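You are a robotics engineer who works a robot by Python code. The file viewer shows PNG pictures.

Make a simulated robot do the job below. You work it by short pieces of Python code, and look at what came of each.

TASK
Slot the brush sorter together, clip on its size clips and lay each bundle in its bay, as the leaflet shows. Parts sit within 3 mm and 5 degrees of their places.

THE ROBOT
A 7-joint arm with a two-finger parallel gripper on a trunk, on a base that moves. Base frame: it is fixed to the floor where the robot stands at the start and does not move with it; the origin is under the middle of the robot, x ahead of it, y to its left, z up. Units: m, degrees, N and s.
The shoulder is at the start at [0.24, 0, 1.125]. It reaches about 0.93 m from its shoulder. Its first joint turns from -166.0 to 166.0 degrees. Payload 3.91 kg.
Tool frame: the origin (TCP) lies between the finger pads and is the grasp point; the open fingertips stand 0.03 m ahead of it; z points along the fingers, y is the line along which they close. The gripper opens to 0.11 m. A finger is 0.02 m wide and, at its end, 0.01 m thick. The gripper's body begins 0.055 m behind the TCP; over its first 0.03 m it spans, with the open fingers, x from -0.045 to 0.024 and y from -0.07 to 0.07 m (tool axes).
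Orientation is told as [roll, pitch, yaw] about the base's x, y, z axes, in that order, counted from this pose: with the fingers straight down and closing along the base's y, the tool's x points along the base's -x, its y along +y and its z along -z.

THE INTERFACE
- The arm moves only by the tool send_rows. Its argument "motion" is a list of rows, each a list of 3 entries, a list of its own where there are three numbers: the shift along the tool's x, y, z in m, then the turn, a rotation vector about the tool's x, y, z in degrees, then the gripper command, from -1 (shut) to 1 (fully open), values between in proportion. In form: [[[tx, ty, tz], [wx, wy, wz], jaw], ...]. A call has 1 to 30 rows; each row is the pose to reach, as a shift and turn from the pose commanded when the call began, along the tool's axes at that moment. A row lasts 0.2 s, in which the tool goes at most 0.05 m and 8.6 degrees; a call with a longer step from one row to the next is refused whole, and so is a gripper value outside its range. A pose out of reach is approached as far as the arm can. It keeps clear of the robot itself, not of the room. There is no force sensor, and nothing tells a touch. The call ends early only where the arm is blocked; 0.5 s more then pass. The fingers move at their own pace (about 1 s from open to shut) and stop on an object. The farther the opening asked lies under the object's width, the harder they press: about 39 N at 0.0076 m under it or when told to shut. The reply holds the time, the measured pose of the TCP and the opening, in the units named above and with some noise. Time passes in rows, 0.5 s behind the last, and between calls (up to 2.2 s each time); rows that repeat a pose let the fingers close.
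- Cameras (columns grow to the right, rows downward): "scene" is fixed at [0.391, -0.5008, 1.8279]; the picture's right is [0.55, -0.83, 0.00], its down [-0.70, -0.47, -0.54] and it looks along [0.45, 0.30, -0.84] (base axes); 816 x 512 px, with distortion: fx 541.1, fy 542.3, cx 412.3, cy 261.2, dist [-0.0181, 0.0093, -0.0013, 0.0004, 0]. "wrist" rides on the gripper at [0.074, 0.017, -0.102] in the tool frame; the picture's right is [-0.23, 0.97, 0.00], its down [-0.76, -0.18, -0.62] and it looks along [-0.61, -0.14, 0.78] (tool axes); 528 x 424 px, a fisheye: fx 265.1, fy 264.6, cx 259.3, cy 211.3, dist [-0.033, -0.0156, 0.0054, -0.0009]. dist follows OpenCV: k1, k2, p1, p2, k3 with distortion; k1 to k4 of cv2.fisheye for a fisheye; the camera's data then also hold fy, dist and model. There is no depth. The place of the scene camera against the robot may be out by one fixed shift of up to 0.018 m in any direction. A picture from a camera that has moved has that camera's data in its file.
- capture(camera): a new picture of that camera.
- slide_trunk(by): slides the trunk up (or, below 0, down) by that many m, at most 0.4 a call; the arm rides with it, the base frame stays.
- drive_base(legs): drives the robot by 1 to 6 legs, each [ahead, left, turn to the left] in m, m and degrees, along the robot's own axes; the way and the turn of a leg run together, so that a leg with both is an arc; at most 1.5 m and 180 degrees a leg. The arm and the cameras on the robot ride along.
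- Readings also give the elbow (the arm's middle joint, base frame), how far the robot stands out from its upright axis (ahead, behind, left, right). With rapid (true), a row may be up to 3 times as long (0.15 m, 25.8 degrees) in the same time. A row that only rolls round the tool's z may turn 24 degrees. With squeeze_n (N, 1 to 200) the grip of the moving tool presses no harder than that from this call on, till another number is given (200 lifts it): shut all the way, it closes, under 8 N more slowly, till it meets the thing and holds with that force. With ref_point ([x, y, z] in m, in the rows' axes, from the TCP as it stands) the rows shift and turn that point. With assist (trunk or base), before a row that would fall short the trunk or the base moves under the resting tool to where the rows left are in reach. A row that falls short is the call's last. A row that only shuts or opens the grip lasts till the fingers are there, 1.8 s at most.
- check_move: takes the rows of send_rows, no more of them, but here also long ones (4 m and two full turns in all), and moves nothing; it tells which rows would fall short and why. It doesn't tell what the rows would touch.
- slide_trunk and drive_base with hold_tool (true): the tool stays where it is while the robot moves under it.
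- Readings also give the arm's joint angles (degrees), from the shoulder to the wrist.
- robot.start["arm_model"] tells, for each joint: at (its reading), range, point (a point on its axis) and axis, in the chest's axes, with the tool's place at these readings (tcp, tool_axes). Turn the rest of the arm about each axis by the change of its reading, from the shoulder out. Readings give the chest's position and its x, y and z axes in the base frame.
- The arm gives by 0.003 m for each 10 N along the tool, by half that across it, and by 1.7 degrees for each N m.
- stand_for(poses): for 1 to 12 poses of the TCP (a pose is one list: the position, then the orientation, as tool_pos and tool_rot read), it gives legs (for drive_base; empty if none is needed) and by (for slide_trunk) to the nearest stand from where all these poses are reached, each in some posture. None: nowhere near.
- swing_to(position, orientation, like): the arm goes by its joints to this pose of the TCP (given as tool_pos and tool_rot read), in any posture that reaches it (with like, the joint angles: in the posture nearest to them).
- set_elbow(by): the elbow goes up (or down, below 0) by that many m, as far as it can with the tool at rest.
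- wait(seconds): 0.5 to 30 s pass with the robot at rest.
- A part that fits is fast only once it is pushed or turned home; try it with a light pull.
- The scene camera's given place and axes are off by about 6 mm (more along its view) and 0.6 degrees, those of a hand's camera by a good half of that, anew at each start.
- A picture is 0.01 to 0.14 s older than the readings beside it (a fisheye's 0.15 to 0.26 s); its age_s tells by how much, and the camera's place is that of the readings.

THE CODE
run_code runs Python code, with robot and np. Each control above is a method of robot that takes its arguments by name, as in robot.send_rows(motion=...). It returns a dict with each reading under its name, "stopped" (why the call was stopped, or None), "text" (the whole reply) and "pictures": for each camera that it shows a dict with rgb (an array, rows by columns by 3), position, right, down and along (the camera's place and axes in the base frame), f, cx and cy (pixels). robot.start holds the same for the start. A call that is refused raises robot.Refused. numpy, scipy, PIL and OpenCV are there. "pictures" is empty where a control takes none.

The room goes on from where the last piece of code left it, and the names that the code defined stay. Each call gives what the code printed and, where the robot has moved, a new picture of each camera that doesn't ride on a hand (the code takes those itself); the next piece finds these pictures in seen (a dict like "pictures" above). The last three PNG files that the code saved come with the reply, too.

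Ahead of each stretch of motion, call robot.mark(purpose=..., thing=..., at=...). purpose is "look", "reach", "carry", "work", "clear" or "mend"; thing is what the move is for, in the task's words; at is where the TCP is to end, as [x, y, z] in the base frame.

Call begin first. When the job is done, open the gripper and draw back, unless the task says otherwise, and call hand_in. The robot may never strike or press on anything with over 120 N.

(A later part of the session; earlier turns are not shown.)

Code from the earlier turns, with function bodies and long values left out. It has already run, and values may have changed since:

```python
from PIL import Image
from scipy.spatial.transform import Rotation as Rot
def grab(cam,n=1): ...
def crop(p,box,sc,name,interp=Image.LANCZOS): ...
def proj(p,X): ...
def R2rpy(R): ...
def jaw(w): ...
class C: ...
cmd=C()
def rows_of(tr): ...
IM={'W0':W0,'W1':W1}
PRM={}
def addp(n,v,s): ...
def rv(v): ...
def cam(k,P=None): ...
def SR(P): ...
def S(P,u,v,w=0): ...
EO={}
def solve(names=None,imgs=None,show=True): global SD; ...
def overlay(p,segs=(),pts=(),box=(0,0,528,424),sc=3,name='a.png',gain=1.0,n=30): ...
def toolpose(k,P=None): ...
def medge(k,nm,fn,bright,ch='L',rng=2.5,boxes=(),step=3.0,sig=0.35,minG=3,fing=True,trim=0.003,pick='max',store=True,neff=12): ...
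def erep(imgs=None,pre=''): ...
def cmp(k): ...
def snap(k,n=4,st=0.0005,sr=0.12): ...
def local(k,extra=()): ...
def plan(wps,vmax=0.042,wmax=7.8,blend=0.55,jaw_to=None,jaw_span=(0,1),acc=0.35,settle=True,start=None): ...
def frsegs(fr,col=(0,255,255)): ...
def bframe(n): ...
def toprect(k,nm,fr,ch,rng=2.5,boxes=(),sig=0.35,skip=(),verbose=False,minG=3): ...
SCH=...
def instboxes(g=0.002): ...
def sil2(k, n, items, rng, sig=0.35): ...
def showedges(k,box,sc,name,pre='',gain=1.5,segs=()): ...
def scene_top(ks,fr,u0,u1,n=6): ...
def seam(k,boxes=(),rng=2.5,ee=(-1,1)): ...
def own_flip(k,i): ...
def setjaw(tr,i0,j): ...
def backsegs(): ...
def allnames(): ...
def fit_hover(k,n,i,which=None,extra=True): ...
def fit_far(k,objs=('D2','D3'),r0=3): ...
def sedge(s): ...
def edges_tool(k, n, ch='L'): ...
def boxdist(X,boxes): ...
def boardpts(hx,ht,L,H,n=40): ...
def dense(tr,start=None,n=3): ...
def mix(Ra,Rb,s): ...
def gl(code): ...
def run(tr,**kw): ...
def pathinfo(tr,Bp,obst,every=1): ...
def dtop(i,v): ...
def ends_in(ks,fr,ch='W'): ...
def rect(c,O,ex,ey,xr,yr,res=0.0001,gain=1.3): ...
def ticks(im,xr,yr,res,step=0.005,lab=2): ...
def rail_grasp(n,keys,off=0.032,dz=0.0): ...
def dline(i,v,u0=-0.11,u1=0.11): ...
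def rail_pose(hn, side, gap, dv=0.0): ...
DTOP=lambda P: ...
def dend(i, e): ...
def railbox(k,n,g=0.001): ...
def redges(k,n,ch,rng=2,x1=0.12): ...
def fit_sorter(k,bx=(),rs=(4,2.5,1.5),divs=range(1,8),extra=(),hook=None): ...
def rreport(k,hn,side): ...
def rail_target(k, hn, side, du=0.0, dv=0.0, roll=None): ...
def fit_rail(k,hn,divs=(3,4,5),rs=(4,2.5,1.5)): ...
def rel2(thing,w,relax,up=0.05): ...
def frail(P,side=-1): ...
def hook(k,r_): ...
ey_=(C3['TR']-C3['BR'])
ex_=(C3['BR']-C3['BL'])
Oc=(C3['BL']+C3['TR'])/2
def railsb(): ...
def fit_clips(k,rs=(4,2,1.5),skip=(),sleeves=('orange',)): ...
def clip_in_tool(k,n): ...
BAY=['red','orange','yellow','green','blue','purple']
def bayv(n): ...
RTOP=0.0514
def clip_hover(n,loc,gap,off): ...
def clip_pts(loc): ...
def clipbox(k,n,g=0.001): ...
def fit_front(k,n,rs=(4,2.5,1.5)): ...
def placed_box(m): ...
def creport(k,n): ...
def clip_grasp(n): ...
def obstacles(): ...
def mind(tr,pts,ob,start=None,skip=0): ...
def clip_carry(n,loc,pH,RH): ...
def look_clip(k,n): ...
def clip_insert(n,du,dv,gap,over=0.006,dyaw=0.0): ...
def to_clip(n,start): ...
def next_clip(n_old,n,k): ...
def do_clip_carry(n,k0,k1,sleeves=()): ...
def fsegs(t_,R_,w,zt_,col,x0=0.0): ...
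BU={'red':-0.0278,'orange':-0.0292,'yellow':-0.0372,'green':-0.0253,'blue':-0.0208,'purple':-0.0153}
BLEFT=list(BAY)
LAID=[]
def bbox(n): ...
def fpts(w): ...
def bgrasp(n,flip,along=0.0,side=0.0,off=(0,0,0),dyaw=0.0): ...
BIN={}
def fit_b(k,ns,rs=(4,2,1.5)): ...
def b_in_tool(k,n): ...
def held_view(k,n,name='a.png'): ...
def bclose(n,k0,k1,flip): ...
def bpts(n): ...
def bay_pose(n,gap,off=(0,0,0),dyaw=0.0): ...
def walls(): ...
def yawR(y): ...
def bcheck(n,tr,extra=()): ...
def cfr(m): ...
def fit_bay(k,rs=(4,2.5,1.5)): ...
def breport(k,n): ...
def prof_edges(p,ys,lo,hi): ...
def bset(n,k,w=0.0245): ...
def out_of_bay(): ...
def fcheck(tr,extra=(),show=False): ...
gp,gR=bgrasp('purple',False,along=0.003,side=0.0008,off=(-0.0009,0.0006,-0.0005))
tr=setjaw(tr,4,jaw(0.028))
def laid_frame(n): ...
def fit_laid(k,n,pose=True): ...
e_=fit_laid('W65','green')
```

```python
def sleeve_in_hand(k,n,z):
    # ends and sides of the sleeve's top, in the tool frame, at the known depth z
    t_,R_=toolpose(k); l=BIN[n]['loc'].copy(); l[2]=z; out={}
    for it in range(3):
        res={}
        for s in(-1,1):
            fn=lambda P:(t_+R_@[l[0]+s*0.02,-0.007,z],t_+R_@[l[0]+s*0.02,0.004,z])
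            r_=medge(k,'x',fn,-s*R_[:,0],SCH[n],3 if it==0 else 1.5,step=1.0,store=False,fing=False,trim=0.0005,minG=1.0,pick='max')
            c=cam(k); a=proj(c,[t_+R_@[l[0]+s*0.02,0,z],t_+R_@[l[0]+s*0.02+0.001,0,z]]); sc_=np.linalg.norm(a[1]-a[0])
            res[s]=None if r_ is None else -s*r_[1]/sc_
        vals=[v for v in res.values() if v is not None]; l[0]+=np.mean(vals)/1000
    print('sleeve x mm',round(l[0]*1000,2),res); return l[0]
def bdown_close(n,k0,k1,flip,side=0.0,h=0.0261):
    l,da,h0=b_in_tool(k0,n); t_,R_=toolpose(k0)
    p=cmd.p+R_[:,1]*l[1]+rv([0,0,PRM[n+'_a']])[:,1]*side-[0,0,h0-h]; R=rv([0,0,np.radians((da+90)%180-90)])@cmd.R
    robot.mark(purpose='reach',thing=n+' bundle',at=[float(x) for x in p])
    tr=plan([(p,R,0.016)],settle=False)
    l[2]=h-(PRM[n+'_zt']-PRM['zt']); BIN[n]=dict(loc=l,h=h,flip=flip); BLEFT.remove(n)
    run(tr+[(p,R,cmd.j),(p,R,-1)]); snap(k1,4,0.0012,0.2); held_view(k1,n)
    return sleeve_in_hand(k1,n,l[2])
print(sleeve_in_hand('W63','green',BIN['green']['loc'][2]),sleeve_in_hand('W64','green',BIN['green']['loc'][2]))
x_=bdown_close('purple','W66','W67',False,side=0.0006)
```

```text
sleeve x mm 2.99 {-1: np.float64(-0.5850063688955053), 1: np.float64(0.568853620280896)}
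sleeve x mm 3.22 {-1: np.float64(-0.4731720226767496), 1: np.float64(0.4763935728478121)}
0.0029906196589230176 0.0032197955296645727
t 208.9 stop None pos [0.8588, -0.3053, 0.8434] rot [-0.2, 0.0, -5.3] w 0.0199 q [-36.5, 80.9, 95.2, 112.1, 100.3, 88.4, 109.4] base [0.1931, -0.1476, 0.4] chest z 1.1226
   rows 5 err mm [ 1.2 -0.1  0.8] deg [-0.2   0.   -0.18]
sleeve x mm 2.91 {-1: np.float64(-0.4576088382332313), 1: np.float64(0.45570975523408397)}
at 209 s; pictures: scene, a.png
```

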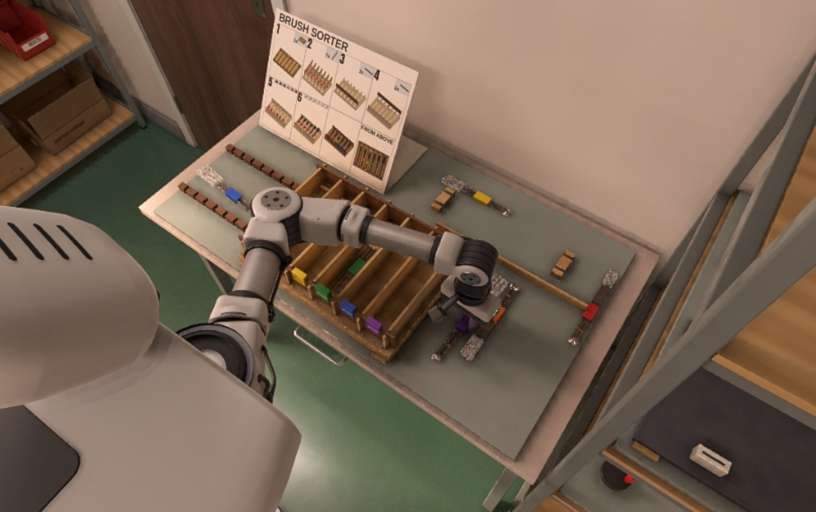

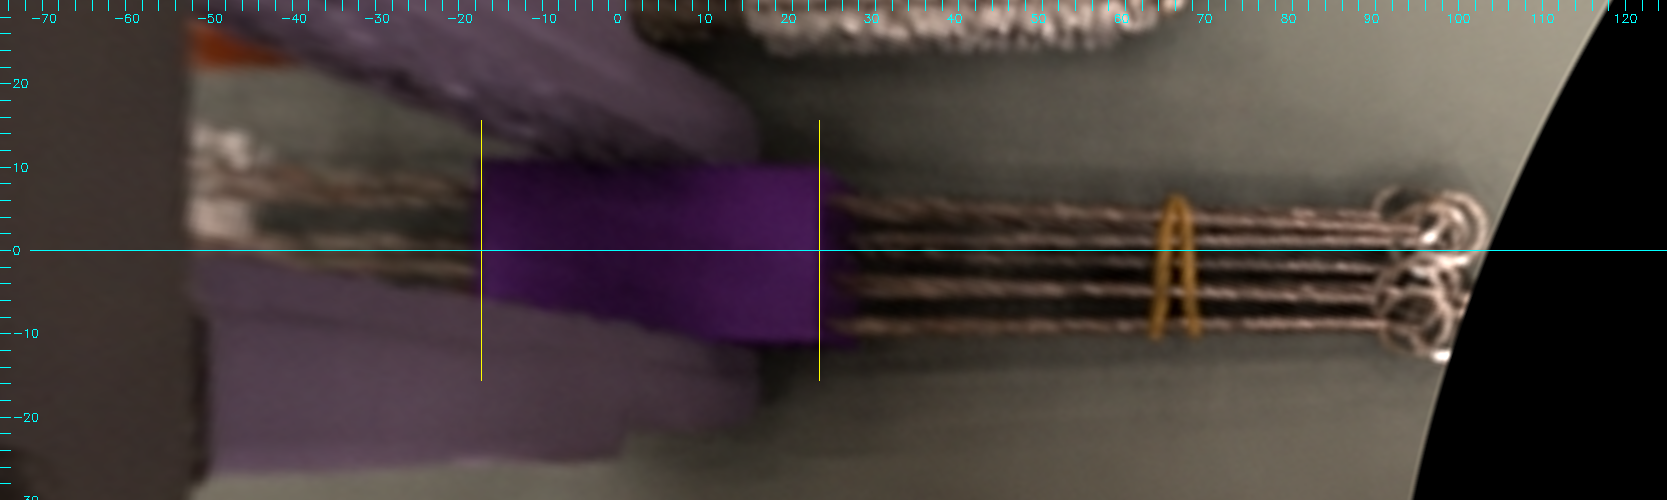

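```python
n='purple'; BIN[n]['loc'][0]=x_
pH,RH=bay_pose(n,0.005,off=(-0.0018,0.0006,-0.0007),dyaw=-0.1); top=pH.copy(); top[2]=0.95
pa=cmd.p.copy(); Ra=cmd.R.copy()
tr=plan([(pa+[0,0.0005,0.02],Ra,0.025),(pa+[-0.003,0.012,0.098],mix(Ra,RH,0.3)),(np.array([0.846,-0.25,0.955]),RH),(top+[0,0,0.008],RH,0.035),(top-[0,0,0.03],RH,0.018),(pH,RH,0.018)])
print(bcheck(n,tr))
robot.mark(purpose='carry',thing='purple bundle',at=[float(x) for x in pH])
assert min(boxdist(p+bpts(n)@R.T,walls()).min() for p,R,j in dense(tr))>0.0008
run(tr); snap('W68',6,0.0012,0.2)
def fit_bay2(k):
    fit_bay(k); bad=[]
    for (kk,nm),(fn,vc,s) in list(EO.items()):
        if kk==k:
            c=cam(k); A,B=fn(PRM); nn=np.cross(A-c['position'],B-c['position']); nn/=np.linalg.norm(nn); r=vc@(c['Rc'].T@nn)*c['f']
            if abs(np.median(r))>0.9 or np.std(r)>0.6: bad.append(nm); EO.pop((kk,nm))
    if bad: print('dropped',bad); local(k); cmp(k); erep([k])
fit_bay2('W68'); breport('W68',n); showedges('W68',(0,0,528,300),2.8,'a.png',gain=1.8)
```

```text
[ 0.858 -0.305  0.852] [ 0.   0.  -5.1] 0.0664 0.0235
[ 0.857 -0.303  0.873] [ 0.   0.  -4.9] 0.0641 0.0269
[ 0.856 -0.297  0.91 ] [ 0.   0.  -4.5] 0.0573 0.0457
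[ 0.852 -0.28   0.94 ] [ 0.   0.  -3.6] 0.0439 0.0531
[ 0.846 -0.247  0.953] [ 0.   0.1 -2.4] 0.0329 0.038
[ 0.842 -0.213  0.956] [ 0.   0.1 -2. ] 0.0292 0.0357
[ 0.839 -0.185  0.955] [ 0.   0.1 -2. ] 0.0253 0.0361
[ 0.838 -0.175  0.943] [ 0.   0.1 -2. ] 0.0137 0.0258
[ 0.838 -0.174  0.926] [ 0.   0.1 -2. ] 0.0018 0.0108
[ 0.838 -0.174  0.909] [ 0.   0.1 -2. ] 0.0018 0.0076
[ 0.838 -0.174  0.892] [ 0.   0.1 -2. ] 0.0018 0.0035
[ 0.838 -0.174  0.88 ] [ 0.   0.1 -2. ] 0.0018 0.0031
[ 0.838 -0.174  0.874] [ 0.   0.1 -2. ] 0.0051 0.0031
[ 0.838 -0.174  0.873] [ 0.   0.1 -2. ] 0.0051 0.0031
[ 0.838 -0.174  0.873] [ 0.   0.1 -2. ] 0.0051 0.0031
(np.float64(0.0018017251412780072), np.float64(0.0030955337914317367))
t 212.0 stop None pos [0.8372, -0.1738, 0.8727] rot [-0.1, 0.1, -2.0] w 0.0199 q [-57.7, 81.2, 93.0, 122.1, 99.0, 92.2, 118.0] base [0.1931, -0.1476, 0.4] chest z 1.1266
   rows 15 err mm [-0.5  0.2 -0. ] deg [-0.13  0.04  0.02]
W68 fit [ 0.8375 -0.175   0.874 ] [ 0.03  0.08 -1.96] | read [-0.3  1.2 -1.3] [-0.13  0.03 -0.04] | cmd [ 0.2  1.  -1.2] [-0.   -0.01 -0.06]
W68/dt4-1 n59 0.11±0.06 | W68/dt4+1 n55 0.08±0.14 | W68/dt5-1 n69 -0.24±0.04 | W68/dt5+1 n68 0.03±0.17 | W68/dt6-1 n68 -0.24±0.19 | W68/dt6+1 n74 0.41±0.21 | W68/dt7-1 n64 -0.04±0.09 | 
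sleeve du,dv,gap [-1.97 -0.45  5.54] yaw -0.04
at 212 s; pictures: scene, a.png
```

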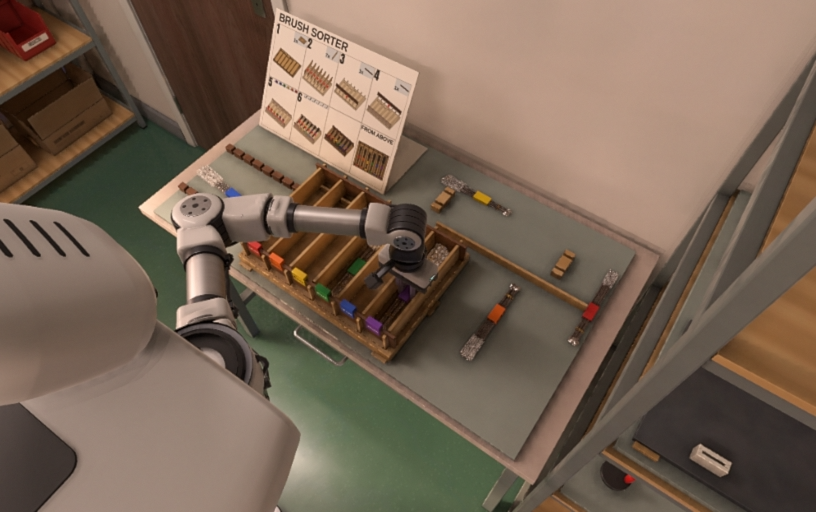

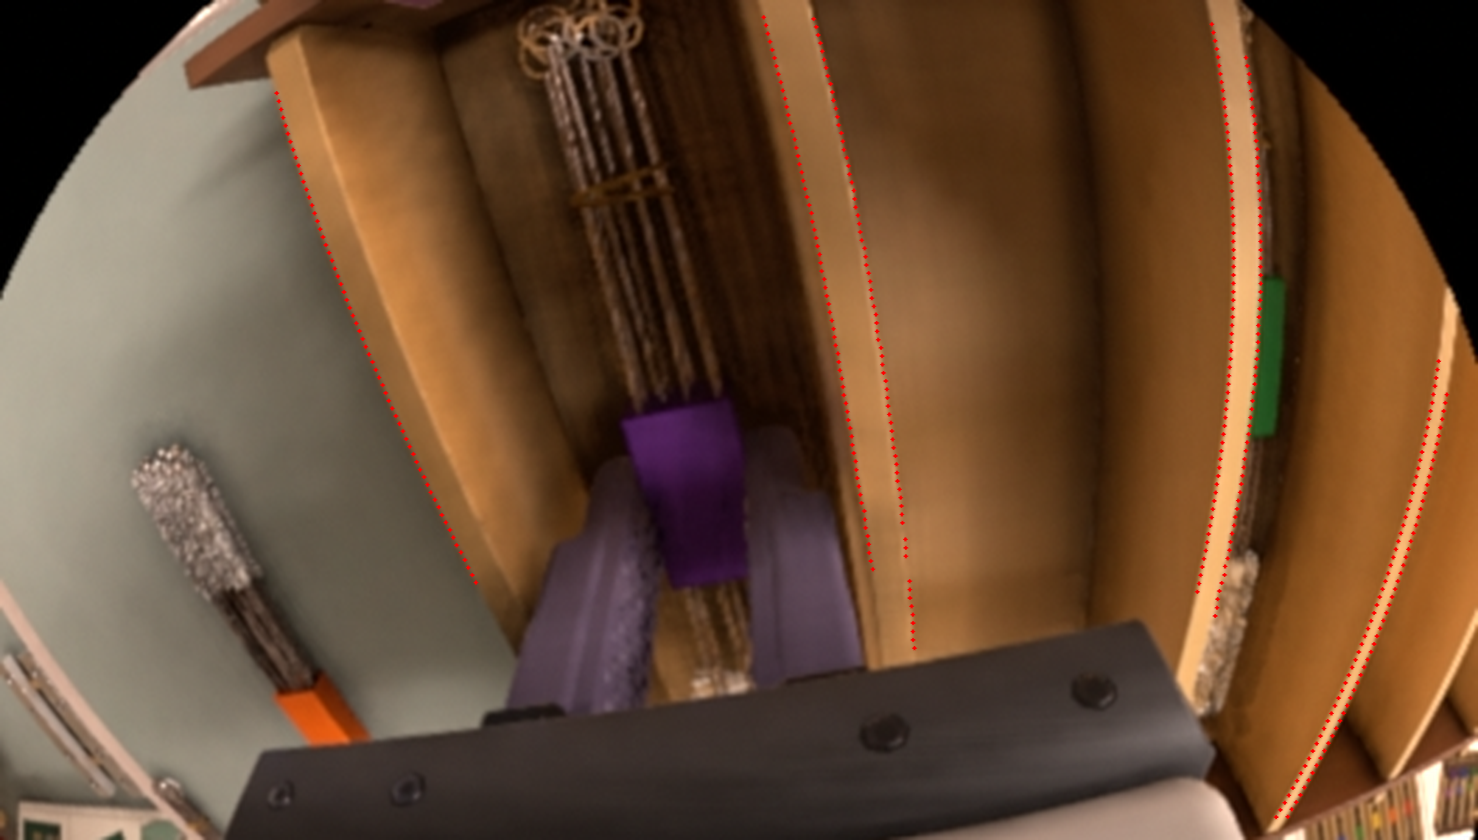

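```python
def add_u(k,extra=()):
    for r_ in(3,1.5):
        for m in LAID:
            if 'L'+m+'_u' in PRM: toprect(k,'L'+m,laid_frame(m),SCH[m],r_,sig=0.6,boxes=instboxes(0.001),skip=('tu-1','tu+1'))
        for m in BLEFT: toprect(k,m,bframe(m),SCH[m],r_,sig=0.6,boxes=instboxes(0.001)+railsb())
        for f_ in extra: f_(k,r_)
        local(k)
    cmp(k); erep([k])
def railend(k,r_):
    medge(k,'FRout',lambda P:(S(P,-0.1278-0.0029,-0.208,RTOP),S(P,-0.1278-0.0029,-0.197,RTOP)),SR(PRM)@[-1,0,0],'L',r_,step=1,sig=0.4,trim=0.001,neff=3)
add_u('W68',[railend]); breport('W68','purple')
overlay(cam('W68'),frsegs(lambda P:(S(P,-0.1278,0,RTOP/2),SR(P)@rv([0,0,np.pi/2]),np.array([0.21,0.003,RTOP/2])))+frsegs(cfr('purple')),box=(50,0,250,70),sc=7,name='a.png',gain=1.8,n=200)
IM['S_68']=grab('scene',6); crop(IM['S_68'],(350,220,480,350),8,'b.png')
```

```text
W68 fit [ 0.8381 -0.175   0.8737] [ 0.16  0.2  -1.97] | read [-0.9  1.2 -1. ] [-0.26 -0.1  -0.03] | cmd [-0.4  1.  -1. ] [-0.14 -0.14 -0.06]
W68/dt4-1 n59 0.08±0.07 | W68/dt4+1 n55 0.01±0.07 | W68/dt5-1 n69 -0.27±0.09 | W68/dt5+1 n68 0.01±0.14 | W68/dt6-1 n68 -0.17±0.19 | W68/dt6+1 n74 0.50±0.20 | W68/dt7-1 n64 -0.21±0.08 | W68/Lgreen:tv-1 n2 -0.43±0.00 | W68/orange:tu-1 n9 -0.19±0.08 | W68/orange:tu+1 n8 -0.17±0.13 | W68/orange:tv+1 n7 -0.31±0.06 | 
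sleeve du,dv,gap [-1.46 -0.38  5.3 ] yaw -0.04
at 212 s; pictures: a.png, b.png
```

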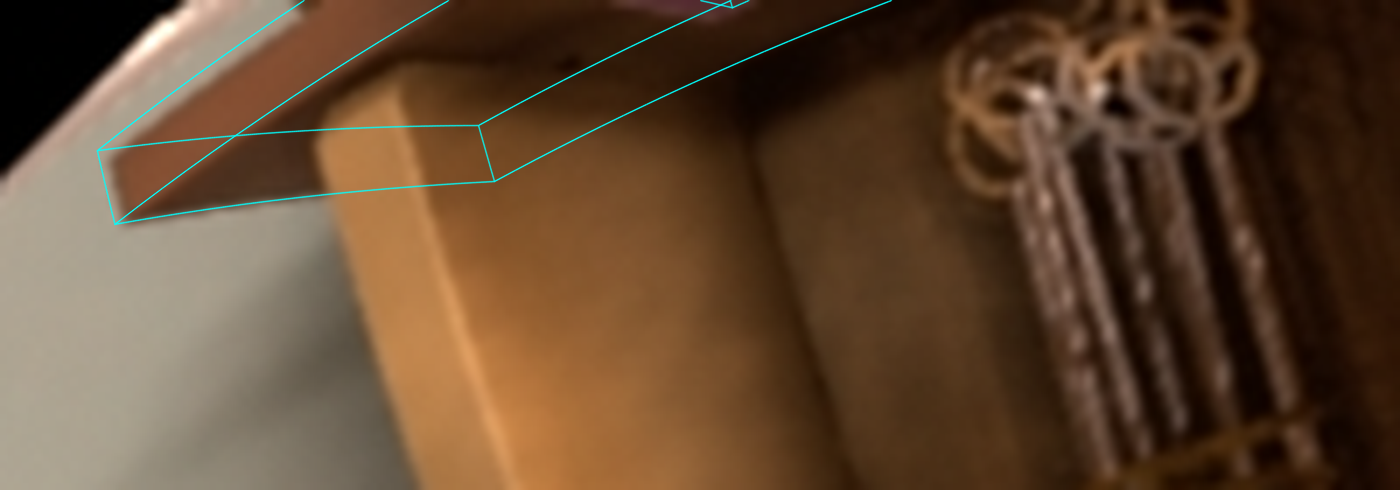

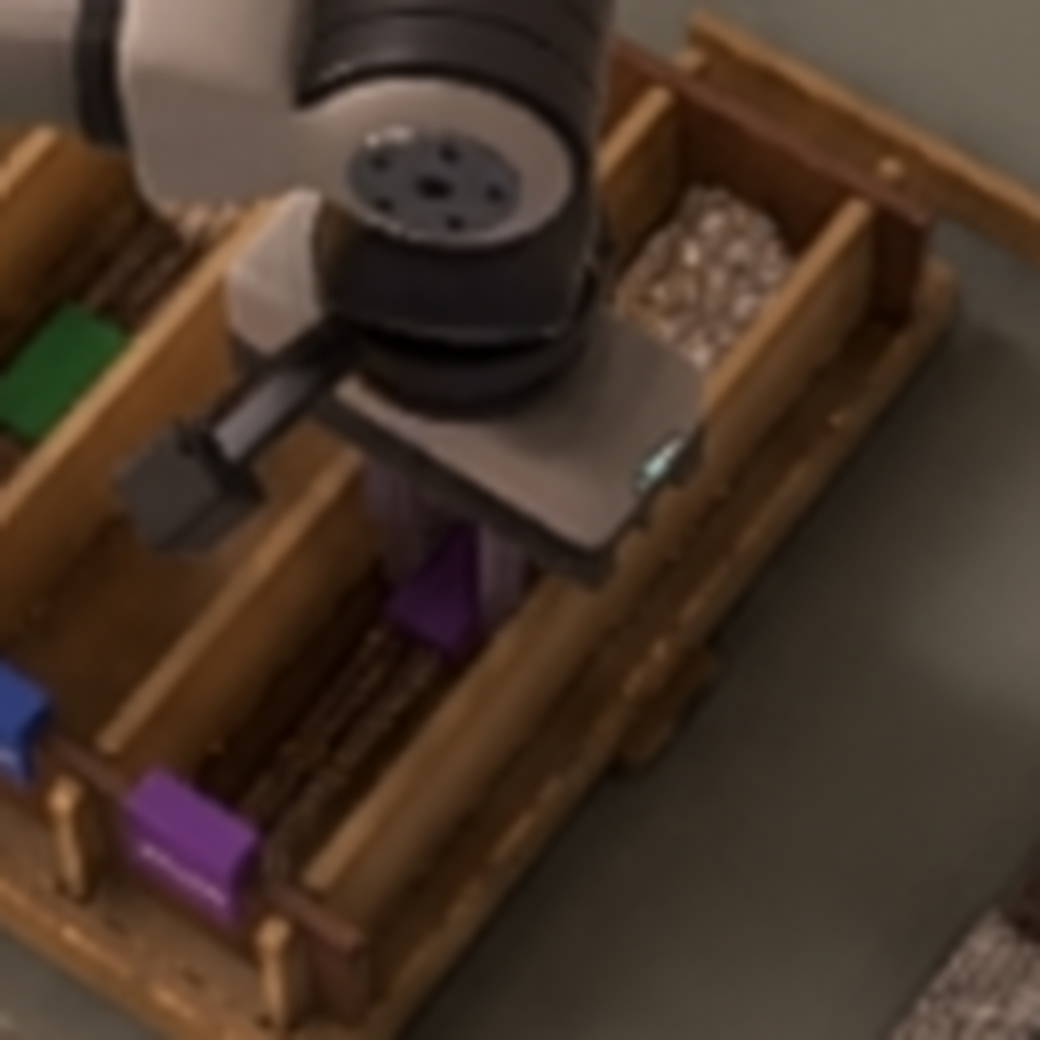

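```python
bset('purple','W68',w=0.024)
snap('W69',4,0.0012,0.2); fit_bay2('W69'); add_u('W69') if False else None
LAID.remove('purple'); add_u('W69'); LAID.append('purple')
e_=fit_laid('W69','purple',pose=False); assert max(e_)<0.0022
gp,gR=bgrasp('orange',True,along=0.003,off=(-0.0008,0.0009,-0.0003))
tr=plan(out_of_bay()+[(cmd.p+[0.01,-0.035,0.085],cmd.R),(gp+[-0.02,0.07,0.10],gR),(gp+[0,0.003,0.05],gR),(gp,gR,0.018)])
tr=setjaw(tr,4,jaw(0.032))
m=fcheck(tr,[],True); assert m>0.0008
robot.mark(purpose='reach',thing='orange bundle',at=[float(x) for x in gp])
run(tr); snap('W70',4,0.0012,0.2); fit_b('W70',['orange','red'])
print(b_in_tool('W70','orange'))
overlay(cam('W70'),frsegs(bframe('red'))+frsegs(bframe('orange')),sc=2,name='a.png',gain=1.3)
```

```text
sleeve du,dv,gap [-1.46 -0.38  5.3 ] yaw -0.04
t 212.7 stop None pos [0.8404, -0.1741, 0.869] rot [-0.2, 0.1, -2.0] w 0.0199 q [-57.6, 81.0, 93.5, 121.5, 99.5, 91.7, 118.3] base [0.1931, -0.1476, 0.4] chest z 1.1268
   rows 2 err mm [ 1.3 -0.4  2. ] deg [-0.23  0.04 -0.02]
t 213.5 stop None pos [0.8408, -0.1738, 0.8686] rot [-0.1, 0.1, -2.0] w 0.0239 q [-57.6, 81.0, 93.6, 121.6, 99.6, 91.7, 118.3] base [0.1931, -0.1476, 0.4] chest z 1.1267
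   rows 1 err mm [ 1.7 -0.1  1.6] deg [-0.13  0.04 -0.02]
W69 fit [ 0.8402 -0.1747  0.8685] [-0.15 -0.04 -1.96] | read [0.6 0.9 0.1] [ 0.06  0.14 -0.04] | cmd [-1.1  1.  -1.4] [ 0.19  0.1  -0.02]
W69/dt4-1 n56 0.15±0.08 | W69/dt4+1 n51 0.14±0.17 | W69/dt5-1 n69 -0.32±0.06 | W69/dt5+1 n67 -0.07±0.16 | W69/dt6-1 n65 -0.24±0.19 | W69/dt6+1 n69 0.53±0.22 | W69/dt7-1 n64 -0.08±0.11 | 
W69 fit [ 0.8398 -0.1746  0.8681] [-0.01  0.16 -1.86] | read [1.  0.8 0.5] [-0.1  -0.06 -0.14] | cmd [-0.7  0.9 -1.1] [ 0.03 -0.1  -0.13]
W69/dt4-1 n56 0.13±0.07 | W69/dt4+1 n51 0.09±0.09 | W69/dt5-1 n69 -0.34±0.08 | W69/dt5+1 n67 -0.14±0.14 | W69/dt6-1 n65 -0.13±0.18 | W69/dt6+1 n69 0.61±0.29 | W69/dt7-1 n64 -0.27±0.17 | W69/orange:tu-1 n8 -0.26±0.08 | W69/orange:tu+1 n7 -0.42±0.07 | W69/orange:tv+1 n7 -0.06±0.16 | 
purple laid du,dv mm 0.63 0.5 yaw 0.25
W69/Lpurple:tu-1 n10 -0.23±0.28 | W69/Lpurple:tu+1 n10 0.22±0.55 | W69/Lpurple:tv-1 n20 -0.38±0.20 | W69/Lpurple:tv+1 n11 0.71±0.56 | 
[ 0.8391 -0.1737  0.878 ] [ 0.   0.1 -2. ] 24.0 0.001
[ 0.8392 -0.1739  0.9017] [ 0.   0.1 -2. ] 24.0 0.0011
[ 0.8411 -0.1805  0.9347] [ 0.   0.1 -2. ] 24.0 0.005
[ 0.8505 -0.2071  0.9485] [ 0.   0.1 -2.1] 24.0 0.0206
[ 0.8669 -0.2419  0.9467] [ 0.   0.  -2.3] 32.0 0.0283
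[ 0.8834 -0.276   0.9378] [ 0.   0.  -2.5] 32.0 0.0296
[ 0.8948 -0.3077  0.9187] [ 0.   0.  -2.6] 32.0 0.0502
[ 0.9027 -0.3343  0.8967] [ 0.   0.  -2.6] 32.0 0.0688
[ 0.9056 -0.3445  0.8778] [ 0.   0.  -2.6] 32.0 0.0618
[ 0.9058 -0.3462  0.8606] [ 0.   0.  -2.6] 32.0 0.0556
[ 0.9058 -0.3469  0.8487] [ 0.   0.  -2.6] 32.0 0.0538
[ 0.9058 -0.3472  0.8428] [ 0.   0.  -2.6] 32.0 0.0538
[ 0.9058 -0.3473  0.8417] [ 0.   0.  -2.6] 32.0 0.0539
[ 0.9058 -0.3473  0.8417] [ 0.   0.  -2.6] 32.0 0.054
t 216.5 stop None pos [0.9065, -0.347, 0.8423] rot [0.0, -0.1, -2.5] w 0.0319 q [-27.3, 80.2, 93.1, 99.1, 100.3, 88.5, 110.6] base [0.1931, -0.1476, 0.4] chest z 1.126
   rows 14 err mm [0.7 0.3 0.6] deg [ 0.   -0.1   0.12]
W70 fit [ 0.9065 -0.3477  0.8419] [-0.02 -0.12 -2.52] | read [-0.   0.7  0.4] [0.02 0.02 0.02] | cmd [-0.8  0.4 -0.2] [ 0.02  0.12 -0.1 ]
W70/orange:tu-1 n24 0.25±0.19 | W70/orange:tu+1 n34 -0.34±0.26 | W70/orange:tv-1 n17 0.15±0.06 | W70/orange:tv+1 n20 -0.13±0.11 | 
(array([-0.003 , -0.0005,  0.0144]), np.float64(179.89891255620765), np.float64(0.025969585808160334))
at 216 s; pictures: scene, a.png
```

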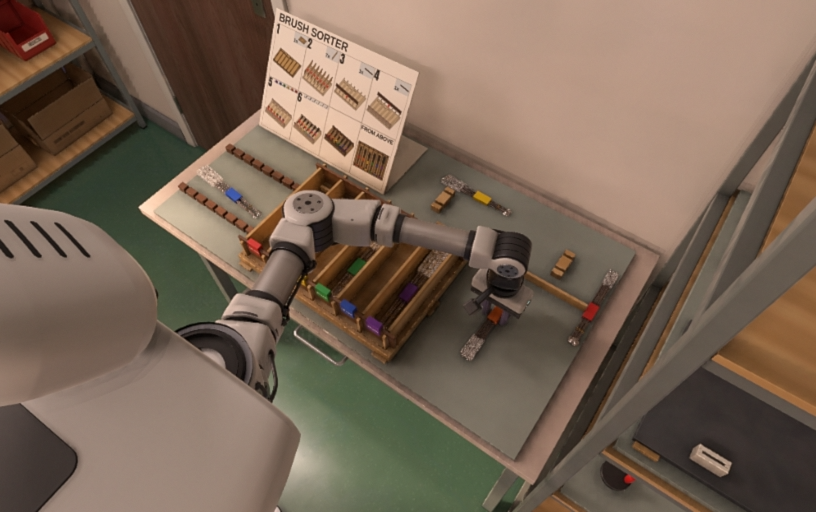

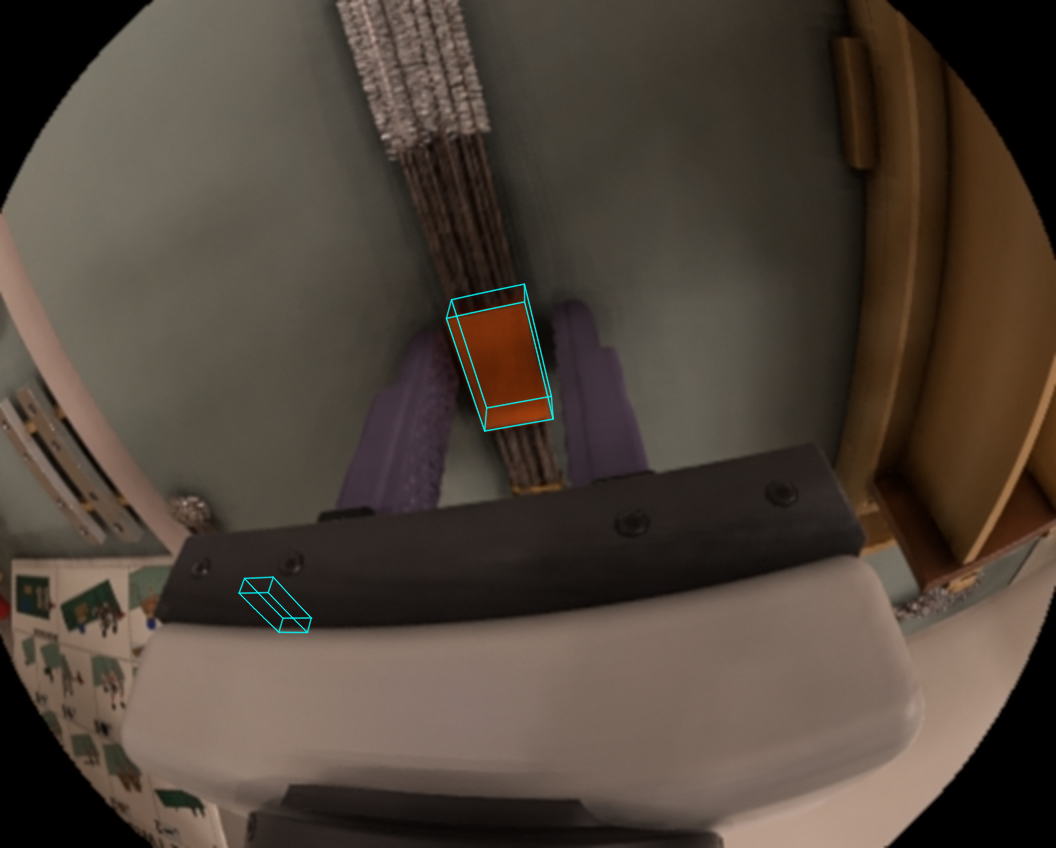

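```python
bclose('orange','W70','W71',True); n='orange'
BIN[n]['loc'][0]=sleeve_in_hand('W71',n,BIN[n]['loc'][2])
pH,RH=bay_pose(n,0.069,off=(-0.0003,0.0007,-0.0006),dyaw=0.0)
pa=cmd.p.copy(); Ra=cmd.R.copy(); y0=R2rpy(Ra)[2]; y1=R2rpy(RH)[2]%360
def yr_(s): return yawR(y0+(y1-y0)*s)
top=pH+[0,0,0.018]
tr=plan([(pa+[0,0,0.018],Ra,0.025),(pa+[0,0.005,0.085],yr_(0.09)),(np.array([0.895,-0.28,0.955]),yr_(0.25)),((np.array([0.895,-0.28,0.955])+top)/2,yr_(0.6)),(top+[0.004,-0.02,0],yr_(0.95)),(pH,RH)],wmax=8.4)
print(len(tr),bcheck(n,tr)); print(robot.check_move(motion=rows_of(tr))['text'] if len(tr)<=30 else '')
```

```text
in tool [-3.03 -0.54 14.42] da 179.9 h 0.026
t 217.2 stop None pos [0.9065, -0.3471, 0.8424] rot [0.0, -0.1, -2.5] w 0.0201 q [-27.3, 80.2, 93.1, 99.2, 100.3, 88.5, 110.6] base [0.1931, -0.1476, 0.4] chest z 1.126
   rows 1 err mm [0.7 0.2 0.7] deg [ 0.   -0.1   0.12]
sleeve x mm -3.02 {-1: np.float64(-0.0929759704338052), 1: np.float64(0.0832300238813465)}
[ 0.906 -0.347  0.851] [ 0.  0. -2.] 0.1085 0.0539
[ 0.906 -0.346  0.871] [0.  0.  0.7] 0.1042 0.0549
[ 0.906 -0.344  0.902] [0.  0.  7.9] 0.0911 0.0638
[ 0.905 -0.336  0.926] [ 0.   0.  15.9] 0.0709 0.0833
[ 0.902 -0.32   0.937] [ 0.  0. 24.] 0.0464 0.087
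[ 0.899 -0.303  0.945] [ 0.  0. 32.] 0.0301 0.0729
[ 0.896 -0.285  0.952] [ 0.   0.  40.1] 0.0297 0.0607
[ 0.892 -0.264  0.955] [ 0.   0.  48.2] 0.0326 0.0477
[ 0.888 -0.241  0.955] [ 0.   0.  56.2] 0.0346 0.0376
[ 0.884 -0.218  0.955] [ 0.   0.  64.3] 0.0347 0.0362
[ 0.881 -0.195  0.955] [ 0.   0.  72.4] 0.0347 0.0362
[ 0.877 -0.172  0.955] [ 0.   0.  80.4] 0.0347 0.0364
[ 0.873 -0.149  0.955] [ 0.   0.  88.5] 0.0346 0.0361
[ 0.869 -0.125  0.955] [ 0.   0.  96.5] 0.0346 0.0361
[ 0.865 -0.103  0.955] [  0.    0.  104.6] 0.0345 0.0364
[ 0.861 -0.081  0.955] [  0.    0.  112.7] 0.0345 0.036
[ 0.858 -0.061  0.955] [  0.    0.  120.7] 0.0345 0.036
[ 0.855 -0.04   0.955] [  0.    0.  128.8] 0.0345 0.036
[ 0.851 -0.02   0.955] [  0.    0.  136.9] 0.0344 0.036
[0.848 0.001 0.955] [  0.    0.  144.9] 0.0344 0.036
[0.845 0.021 0.955] [ -0.  -0. 153.] 0.0344 0.036
[0.841 0.042 0.955] [ -0.  -0. 161.] 0.0291 0.0358
[0.838 0.062 0.951] [ -0.   -0.  169.1] 0.0227 0.0322
[0.835 0.075 0.943] [ -0.   -0.  174.8] 0.0142 0.0241
[0.834 0.081 0.938] [ -0.   -0.1 177.6] 0.009 0.0203
[0.834 0.082 0.937] [ -0.   -0.1 178.1] 0.0082 0.0194
[0.834 0.082 0.937] [ -0.   -0.1 178.1] 0.0082 0.0194
27 (np.float64(0.008151082999787887), np.float64(0.019378012455403444))
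would fall short: row 25, 26, 27 (row 25: joint 7 at its end (1 is at the shoulder); short by 0.004 m and 163.0 degrees; another posture of the arm reaches the last pose; with assist the robot looks for a place from which the rows are in reach)
at 217 s; pictures: scene, a.png
```

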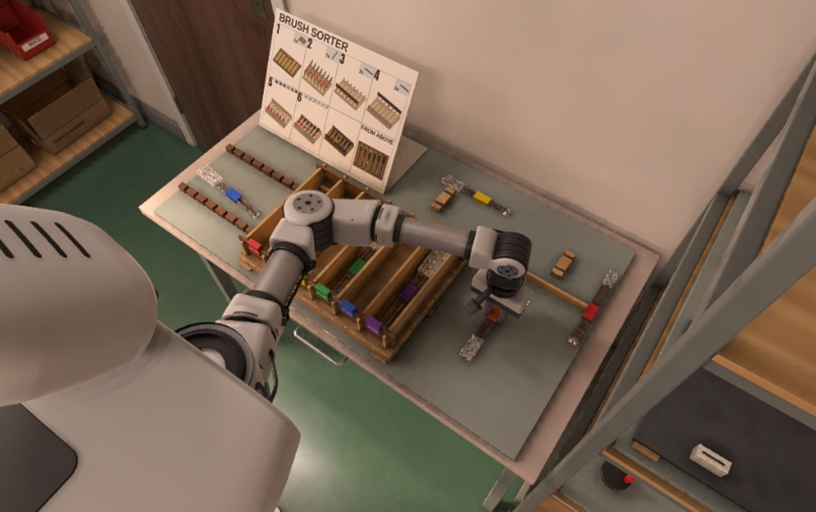

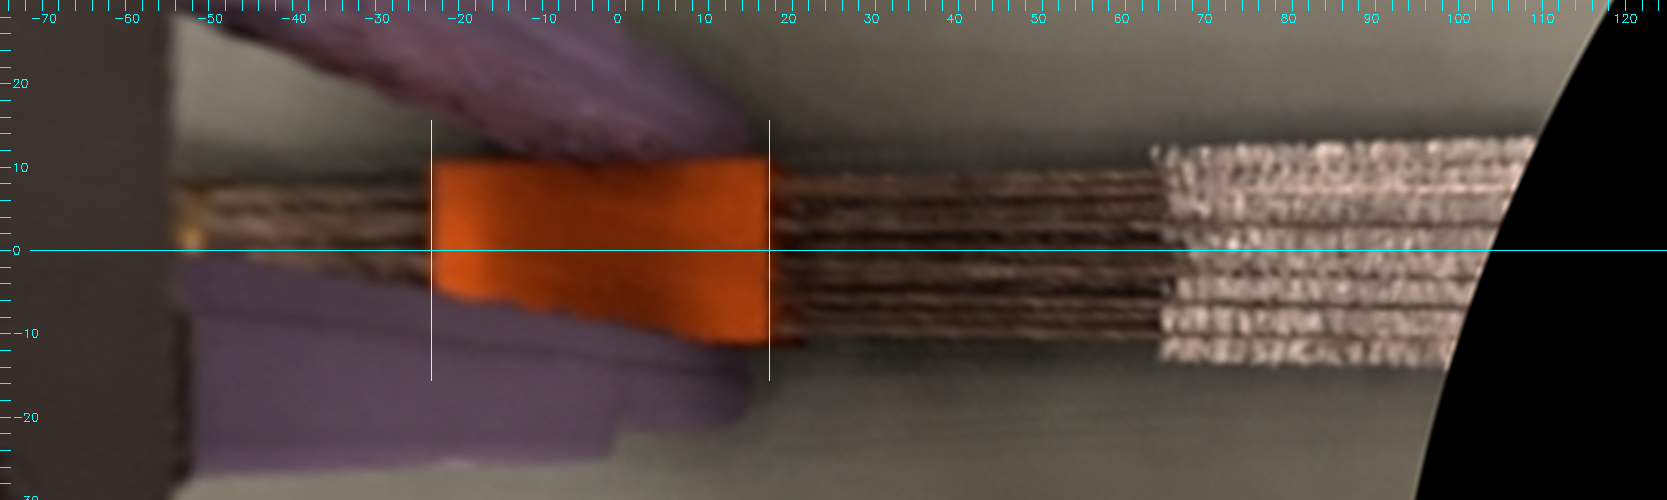

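```python
def rows_of(tr):
    out=[]; prev=np.zeros(3)
    for p,R,j in tr:
        w=Rot.from_matrix(cmd.R.T@R).as_rotvec(degrees=True); a=np.linalg.norm(w)
        if a>90:
            w2=w*(1-360/a)
            if np.linalg.norm(w2-prev)<np.linalg.norm(w-prev): w=w2
        prev=w; out.append([[float(x) for x in cmd.R.T@(p-cmd.p)],[float(x) for x in w],float(j)])
    return out
print([np.round(r_[1],1) for r_ in rows_of(tr)[-4:]])
res=robot.check_move(motion=rows_of(tr))['text']; print(res)
if 'every row' in res:
    robot.mark(purpose='carry',thing='orange bundle',at=[float(x) for x in bay_pose(n,0)[0]])
    run(tr); snap('W72',6,0.0015,0.2); fit_bay2('W72'); breport('W72',n); showedges('W72',(0,0,528,300),2.8,'a.png',gain=1.6)
```

```text
[array([  -0.1,   -0. , -177.4]), array([  -0.1,   -0. , -180.2]), array([  -0.1,   -0. , -180.7]), array([  -0.1,   -0. , -180.7])]
every row is in reach
t 222.9 stop None pos [0.8339, 0.0822, 0.9364] rot [0.1, -0.2, 177.9] w 0.0201 q [-84.8, 89.6, 85.3, 110.9, 88.5, 94.7, -23.8] base [0.1931, -0.1476, 0.4] chest z 1.1122
   rows 27 err mm [ 0.2  0.1 -0.5] deg [ 0.13 -0.14 -0.18]
W72 fit [0.8341 0.081  0.9371] [  0.07  -0.16 178.04] | read [-0.2  1.2 -0.7] [-0.03  0.04 -0.14] | cmd [-0.4  1.1 -0.3] [ 0.1  -0.1   0.04]
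W72/dt1-1 n82 -0.14±0.12 | W72/dt1+1 n71 0.25±0.20 | W72/dt2-1 n56 -0.41±0.06 | W72/dt2+1 n61 0.31±0.21 | W72/dt3-1 n70 -0.00±0.14 | W72/dt4-1 n72 0.20±0.21 | W72/dt5-1 n63 -0.20±0.11 | W72/Rbot-1 n21 -0.33±0.62 | W72/Rbot+1 n3 -0.32±0.36 | W72/Pblue:tu-1 n13 0.45±0.11 | W72/Ppurple:tu-1 n9 0.26±0.04 | W72/Ppurple:tu+1 n3 -0.56±0.35 | W72/Ppurple:tv-1 n4 -1.56±0.05 | W72/Ppurple:tv+1 n4 0.42±0.15 | W72/st1-1 n22 -0.01±0.12 | W72/st1+1 n24 0.14±0.18 | 
dropped ['Rbot-1', 'Ppurple:tv-1']
W72 fit [0.8342 0.0811 0.9372] [  0.1   -0.23 178.05] | read [-0.3  1.1 -0.8] [ 0.   -0.03 -0.15] | cmd [-0.5  1.  -0.3] [ 0.13 -0.17  0.02]
W72/dt1-1 n82 -0.10±0.10 | W72/dt1+1 n71 0.28±0.22 | W72/dt2-1 n56 -0.43±0.06 | W72/dt2+1 n61 0.28±0.21 | W72/dt3-1 n70 -0.04±0.13 | W72/dt4-1 n72 0.24±0.18 | W72/dt5-1 n63 -0.09±0.10 | W72/Rbot+1 n3 -0.38±0.36 | W72/Pblue:tu-1 n13 0.35±0.11 | W72/Ppurple:tu-1 n9 0.15±0.04 | W72/Ppurple:tu+1 n3 -0.68±0.35 | W72/Ppurple:tv+1 n4 0.21±0.15 | W72/st1-1 n22 -0.03±0.12 | W72/st1+1 n24 0.12±0.17 | 
sleeve du,dv,gap [ 0.14 -0.38 68.72] yaw -0.02
at 223 s; pictures: scene, a.png
```

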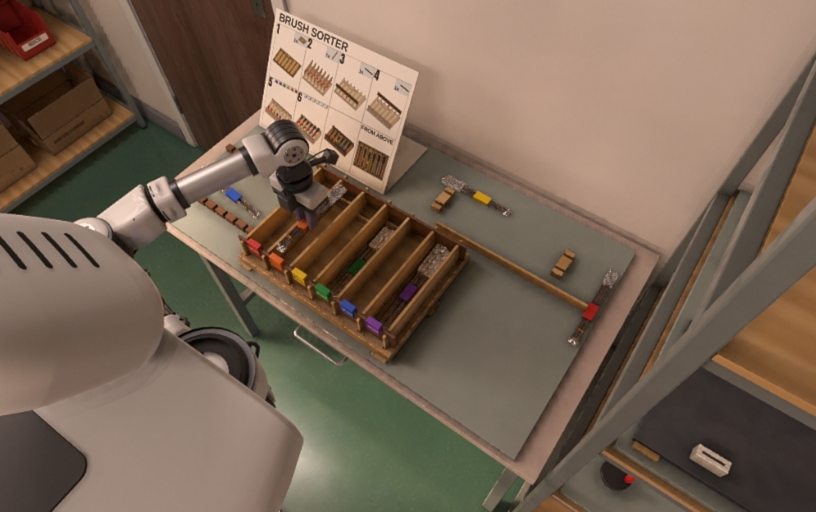

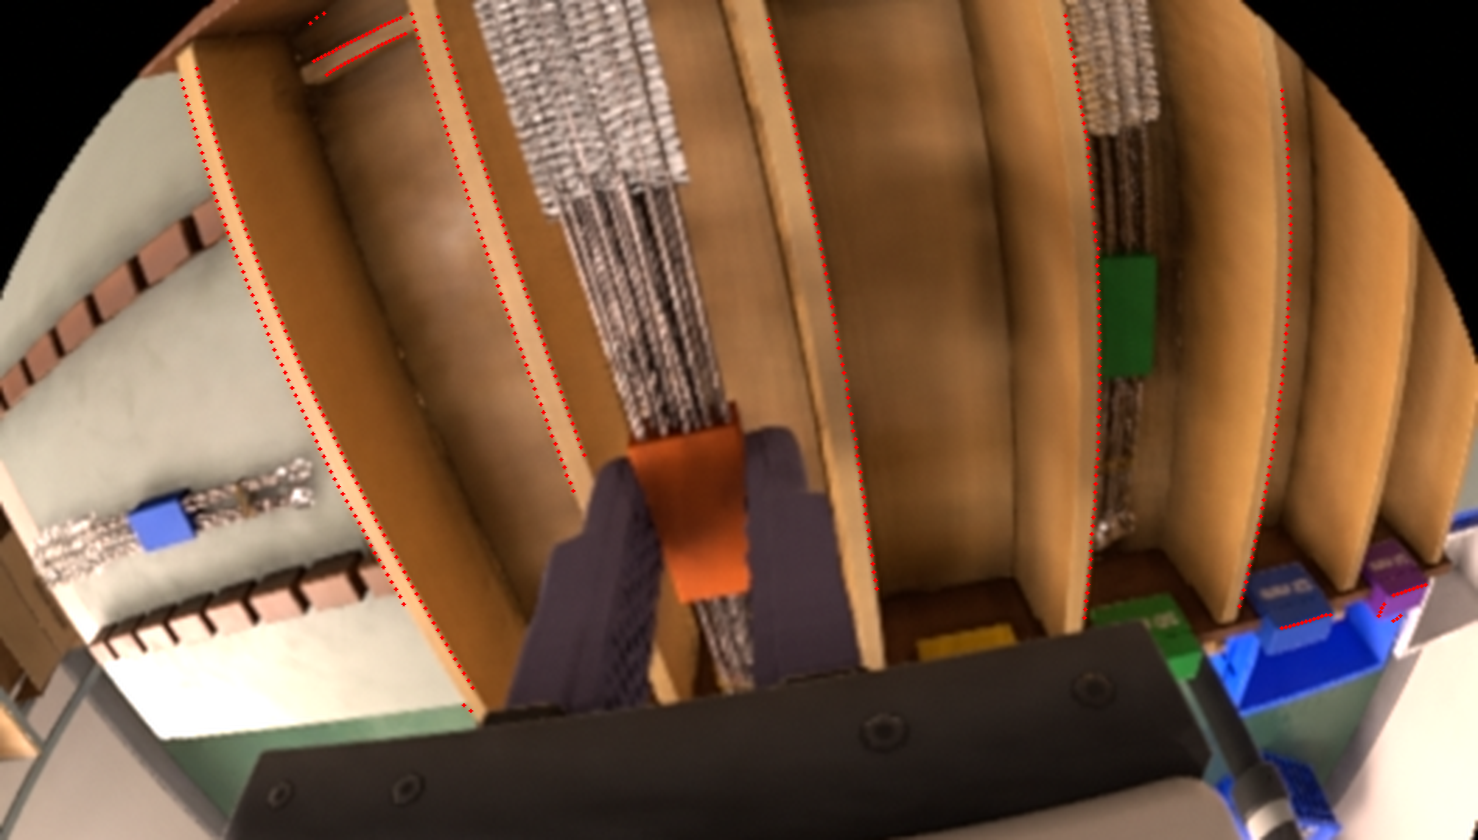

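```python
def bset_far(n,k,w=0.024,bias=(0,0,0)):
    X,yaw=breport(k,n); p=cmd.p-SR(PRM)@(X-np.array(bias))-[0,0,0.0002]; R=rv([0,0,-np.radians(yaw)])@cmd.R
    robot.mark(purpose='carry',thing=n+' bundle',at=[float(x) for x in p])
    q=p.copy(); q[2]=cmd.p[2]-0.006
    r=run(plan([(q,R,0.02),(p+[0,0,0.012],R,0.022),(p,R,0.012)],blend=0.3,settle=False)+[(p,R,-1)])
    e=np.array(r['tool_pos'])-p; assert abs(e[2])<0.0035 and abs(e[1])<0.003
    robot.mark(purpose='clear',thing=n+' bundle',at=[float(x) for x in p+[0,0,0.08]])
    run([(p,R,jaw(w))]); LAID.append(n)
bset_far('orange','W72')
snap('W73',4,0.0012,0.2); fit_bay2('W73'); e_=fit_laid('W73','orange',pose=False)
showedges('W73',(0,0,528,300),2.8,'a.png',gain=1.8)
ims=[]
for kk in('W54','W19','W58'):
    xr=(0.98,1.08); yr=(-0.55,-0.47); row=[]
    for z in(0.8252,0.8407): row.append(ticks(rect(cam(kk),[0,0,z],[1,0,0],[0,1,0],xr,yr,0.0002,gain=1.6)[:400,:500],xr,yr,0.0002,0.002,5))
    ims.append(np.vstack(row))
Image.fromarray(np.hstack(ims)).save('b.png')
```

```text
sleeve du,dv,gap [ 0.14 -0.38 68.72] yaw -0.02
t 224.5 stop None pos [0.8343, 0.0811, 0.8681] rot [0.1, -0.2, 177.9] w 0.0201 q [-85.1, 85.2, 92.5, 110.8, 95.2, 89.5, -23.4] base [0.1931, -0.1476, 0.4] chest z 1.1122
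   rows 7 err mm [ 0.8 -1.4  0.2] deg [ 0.13 -0.14 -0.2 ]
t 225.3 stop None pos [0.8342, 0.081, 0.868] rot [0.1, -0.2, 177.9] w 0.0242 q [-85.1, 85.2, 92.5, 110.8, 95.2, 89.5, -23.4] base [0.1931, -0.1476, 0.4] chest z 1.1122
   rows 1 err mm [ 0.7 -1.5  0.1] deg [ 0.13 -0.14 -0.2 ]
W73 fit [0.834  0.0813 0.8687] [  0.01  -0.16 177.9 ] | read [ 0.2 -0.3 -0.7] [-0.09  0.04  0.  ] | cmd [-0.5  1.2 -0.8] [ 0.04 -0.1   0.2 ]
W73/dt1-1 n61 -0.32±0.08 | W73/dt1+1 n50 0.03±0.22 | W73/dt2-1 n77 -0.17±0.11 | W73/dt2+1 n79 0.74±0.19 | W73/dt3-1 n55 -0.44±0.17 | W73/dt4-1 n58 0.44±0.24 | W73/dt5-1 n43 -0.13±0.13 | W73/Pgreen:tu-1 n10 -0.08±0.35 | W73/Pgreen:tu+1 n4 0.03±0.05 | W73/Pgreen:tv-1 n4 0.17±0.11 | W73/Pblue:tu-1 n13 0.33±0.20 | W73/Pblue:tu+1 n13 -0.04±0.64 | W73/Pblue:tv-1 n4 -1.29±1.29 | W73/st1-1 n18 -0.16±0.08 | 
dropped ['Pblue:tu+1', 'Pblue:tv-1']
W73 fit [0.8341 0.0813 0.8687] [  0.02  -0.18 177.91] | read [ 0.1 -0.3 -0.7] [-0.08  0.02 -0.01] | cmd [-0.5  1.2 -0.8] [ 0.04 -0.12  0.19]
W73/dt1-1 n61 -0.32±0.07 | W73/dt1+1 n50 0.04±0.22 | W73/dt2-1 n77 -0.17±0.11 | W73/dt2+1 n79 0.74±0.19 | W73/dt3-1 n55 -0.46±0.16 | W73/dt4-1 n58 0.46±0.24 | W73/dt5-1 n43 -0.08±0.14 | W73/Pgreen:tu-1 n10 -0.10±0.35 | W73/Pgreen:tu+1 n4 0.01±0.05 | W73/Pgreen:tv-1 n4 0.11±0.11 | W73/Pblue:tu-1 n13 0.31±0.20 | W73/st1-1 n18 -0.13±0.08 | 
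orange laid du,dv mm -0.27 0.14 yaw 0.05
W73/Lorange:tu-1 n3 -0.04±0.06 | W73/Lorange:tu+1 n6 0.07±0.08 | W73/Lorange:tv-1 n11 0.38±0.11 | W73/Lorange:tv+1 n20 -0.21±0.26 |
at 225 s; pictures: scene, a.png, b.png
```

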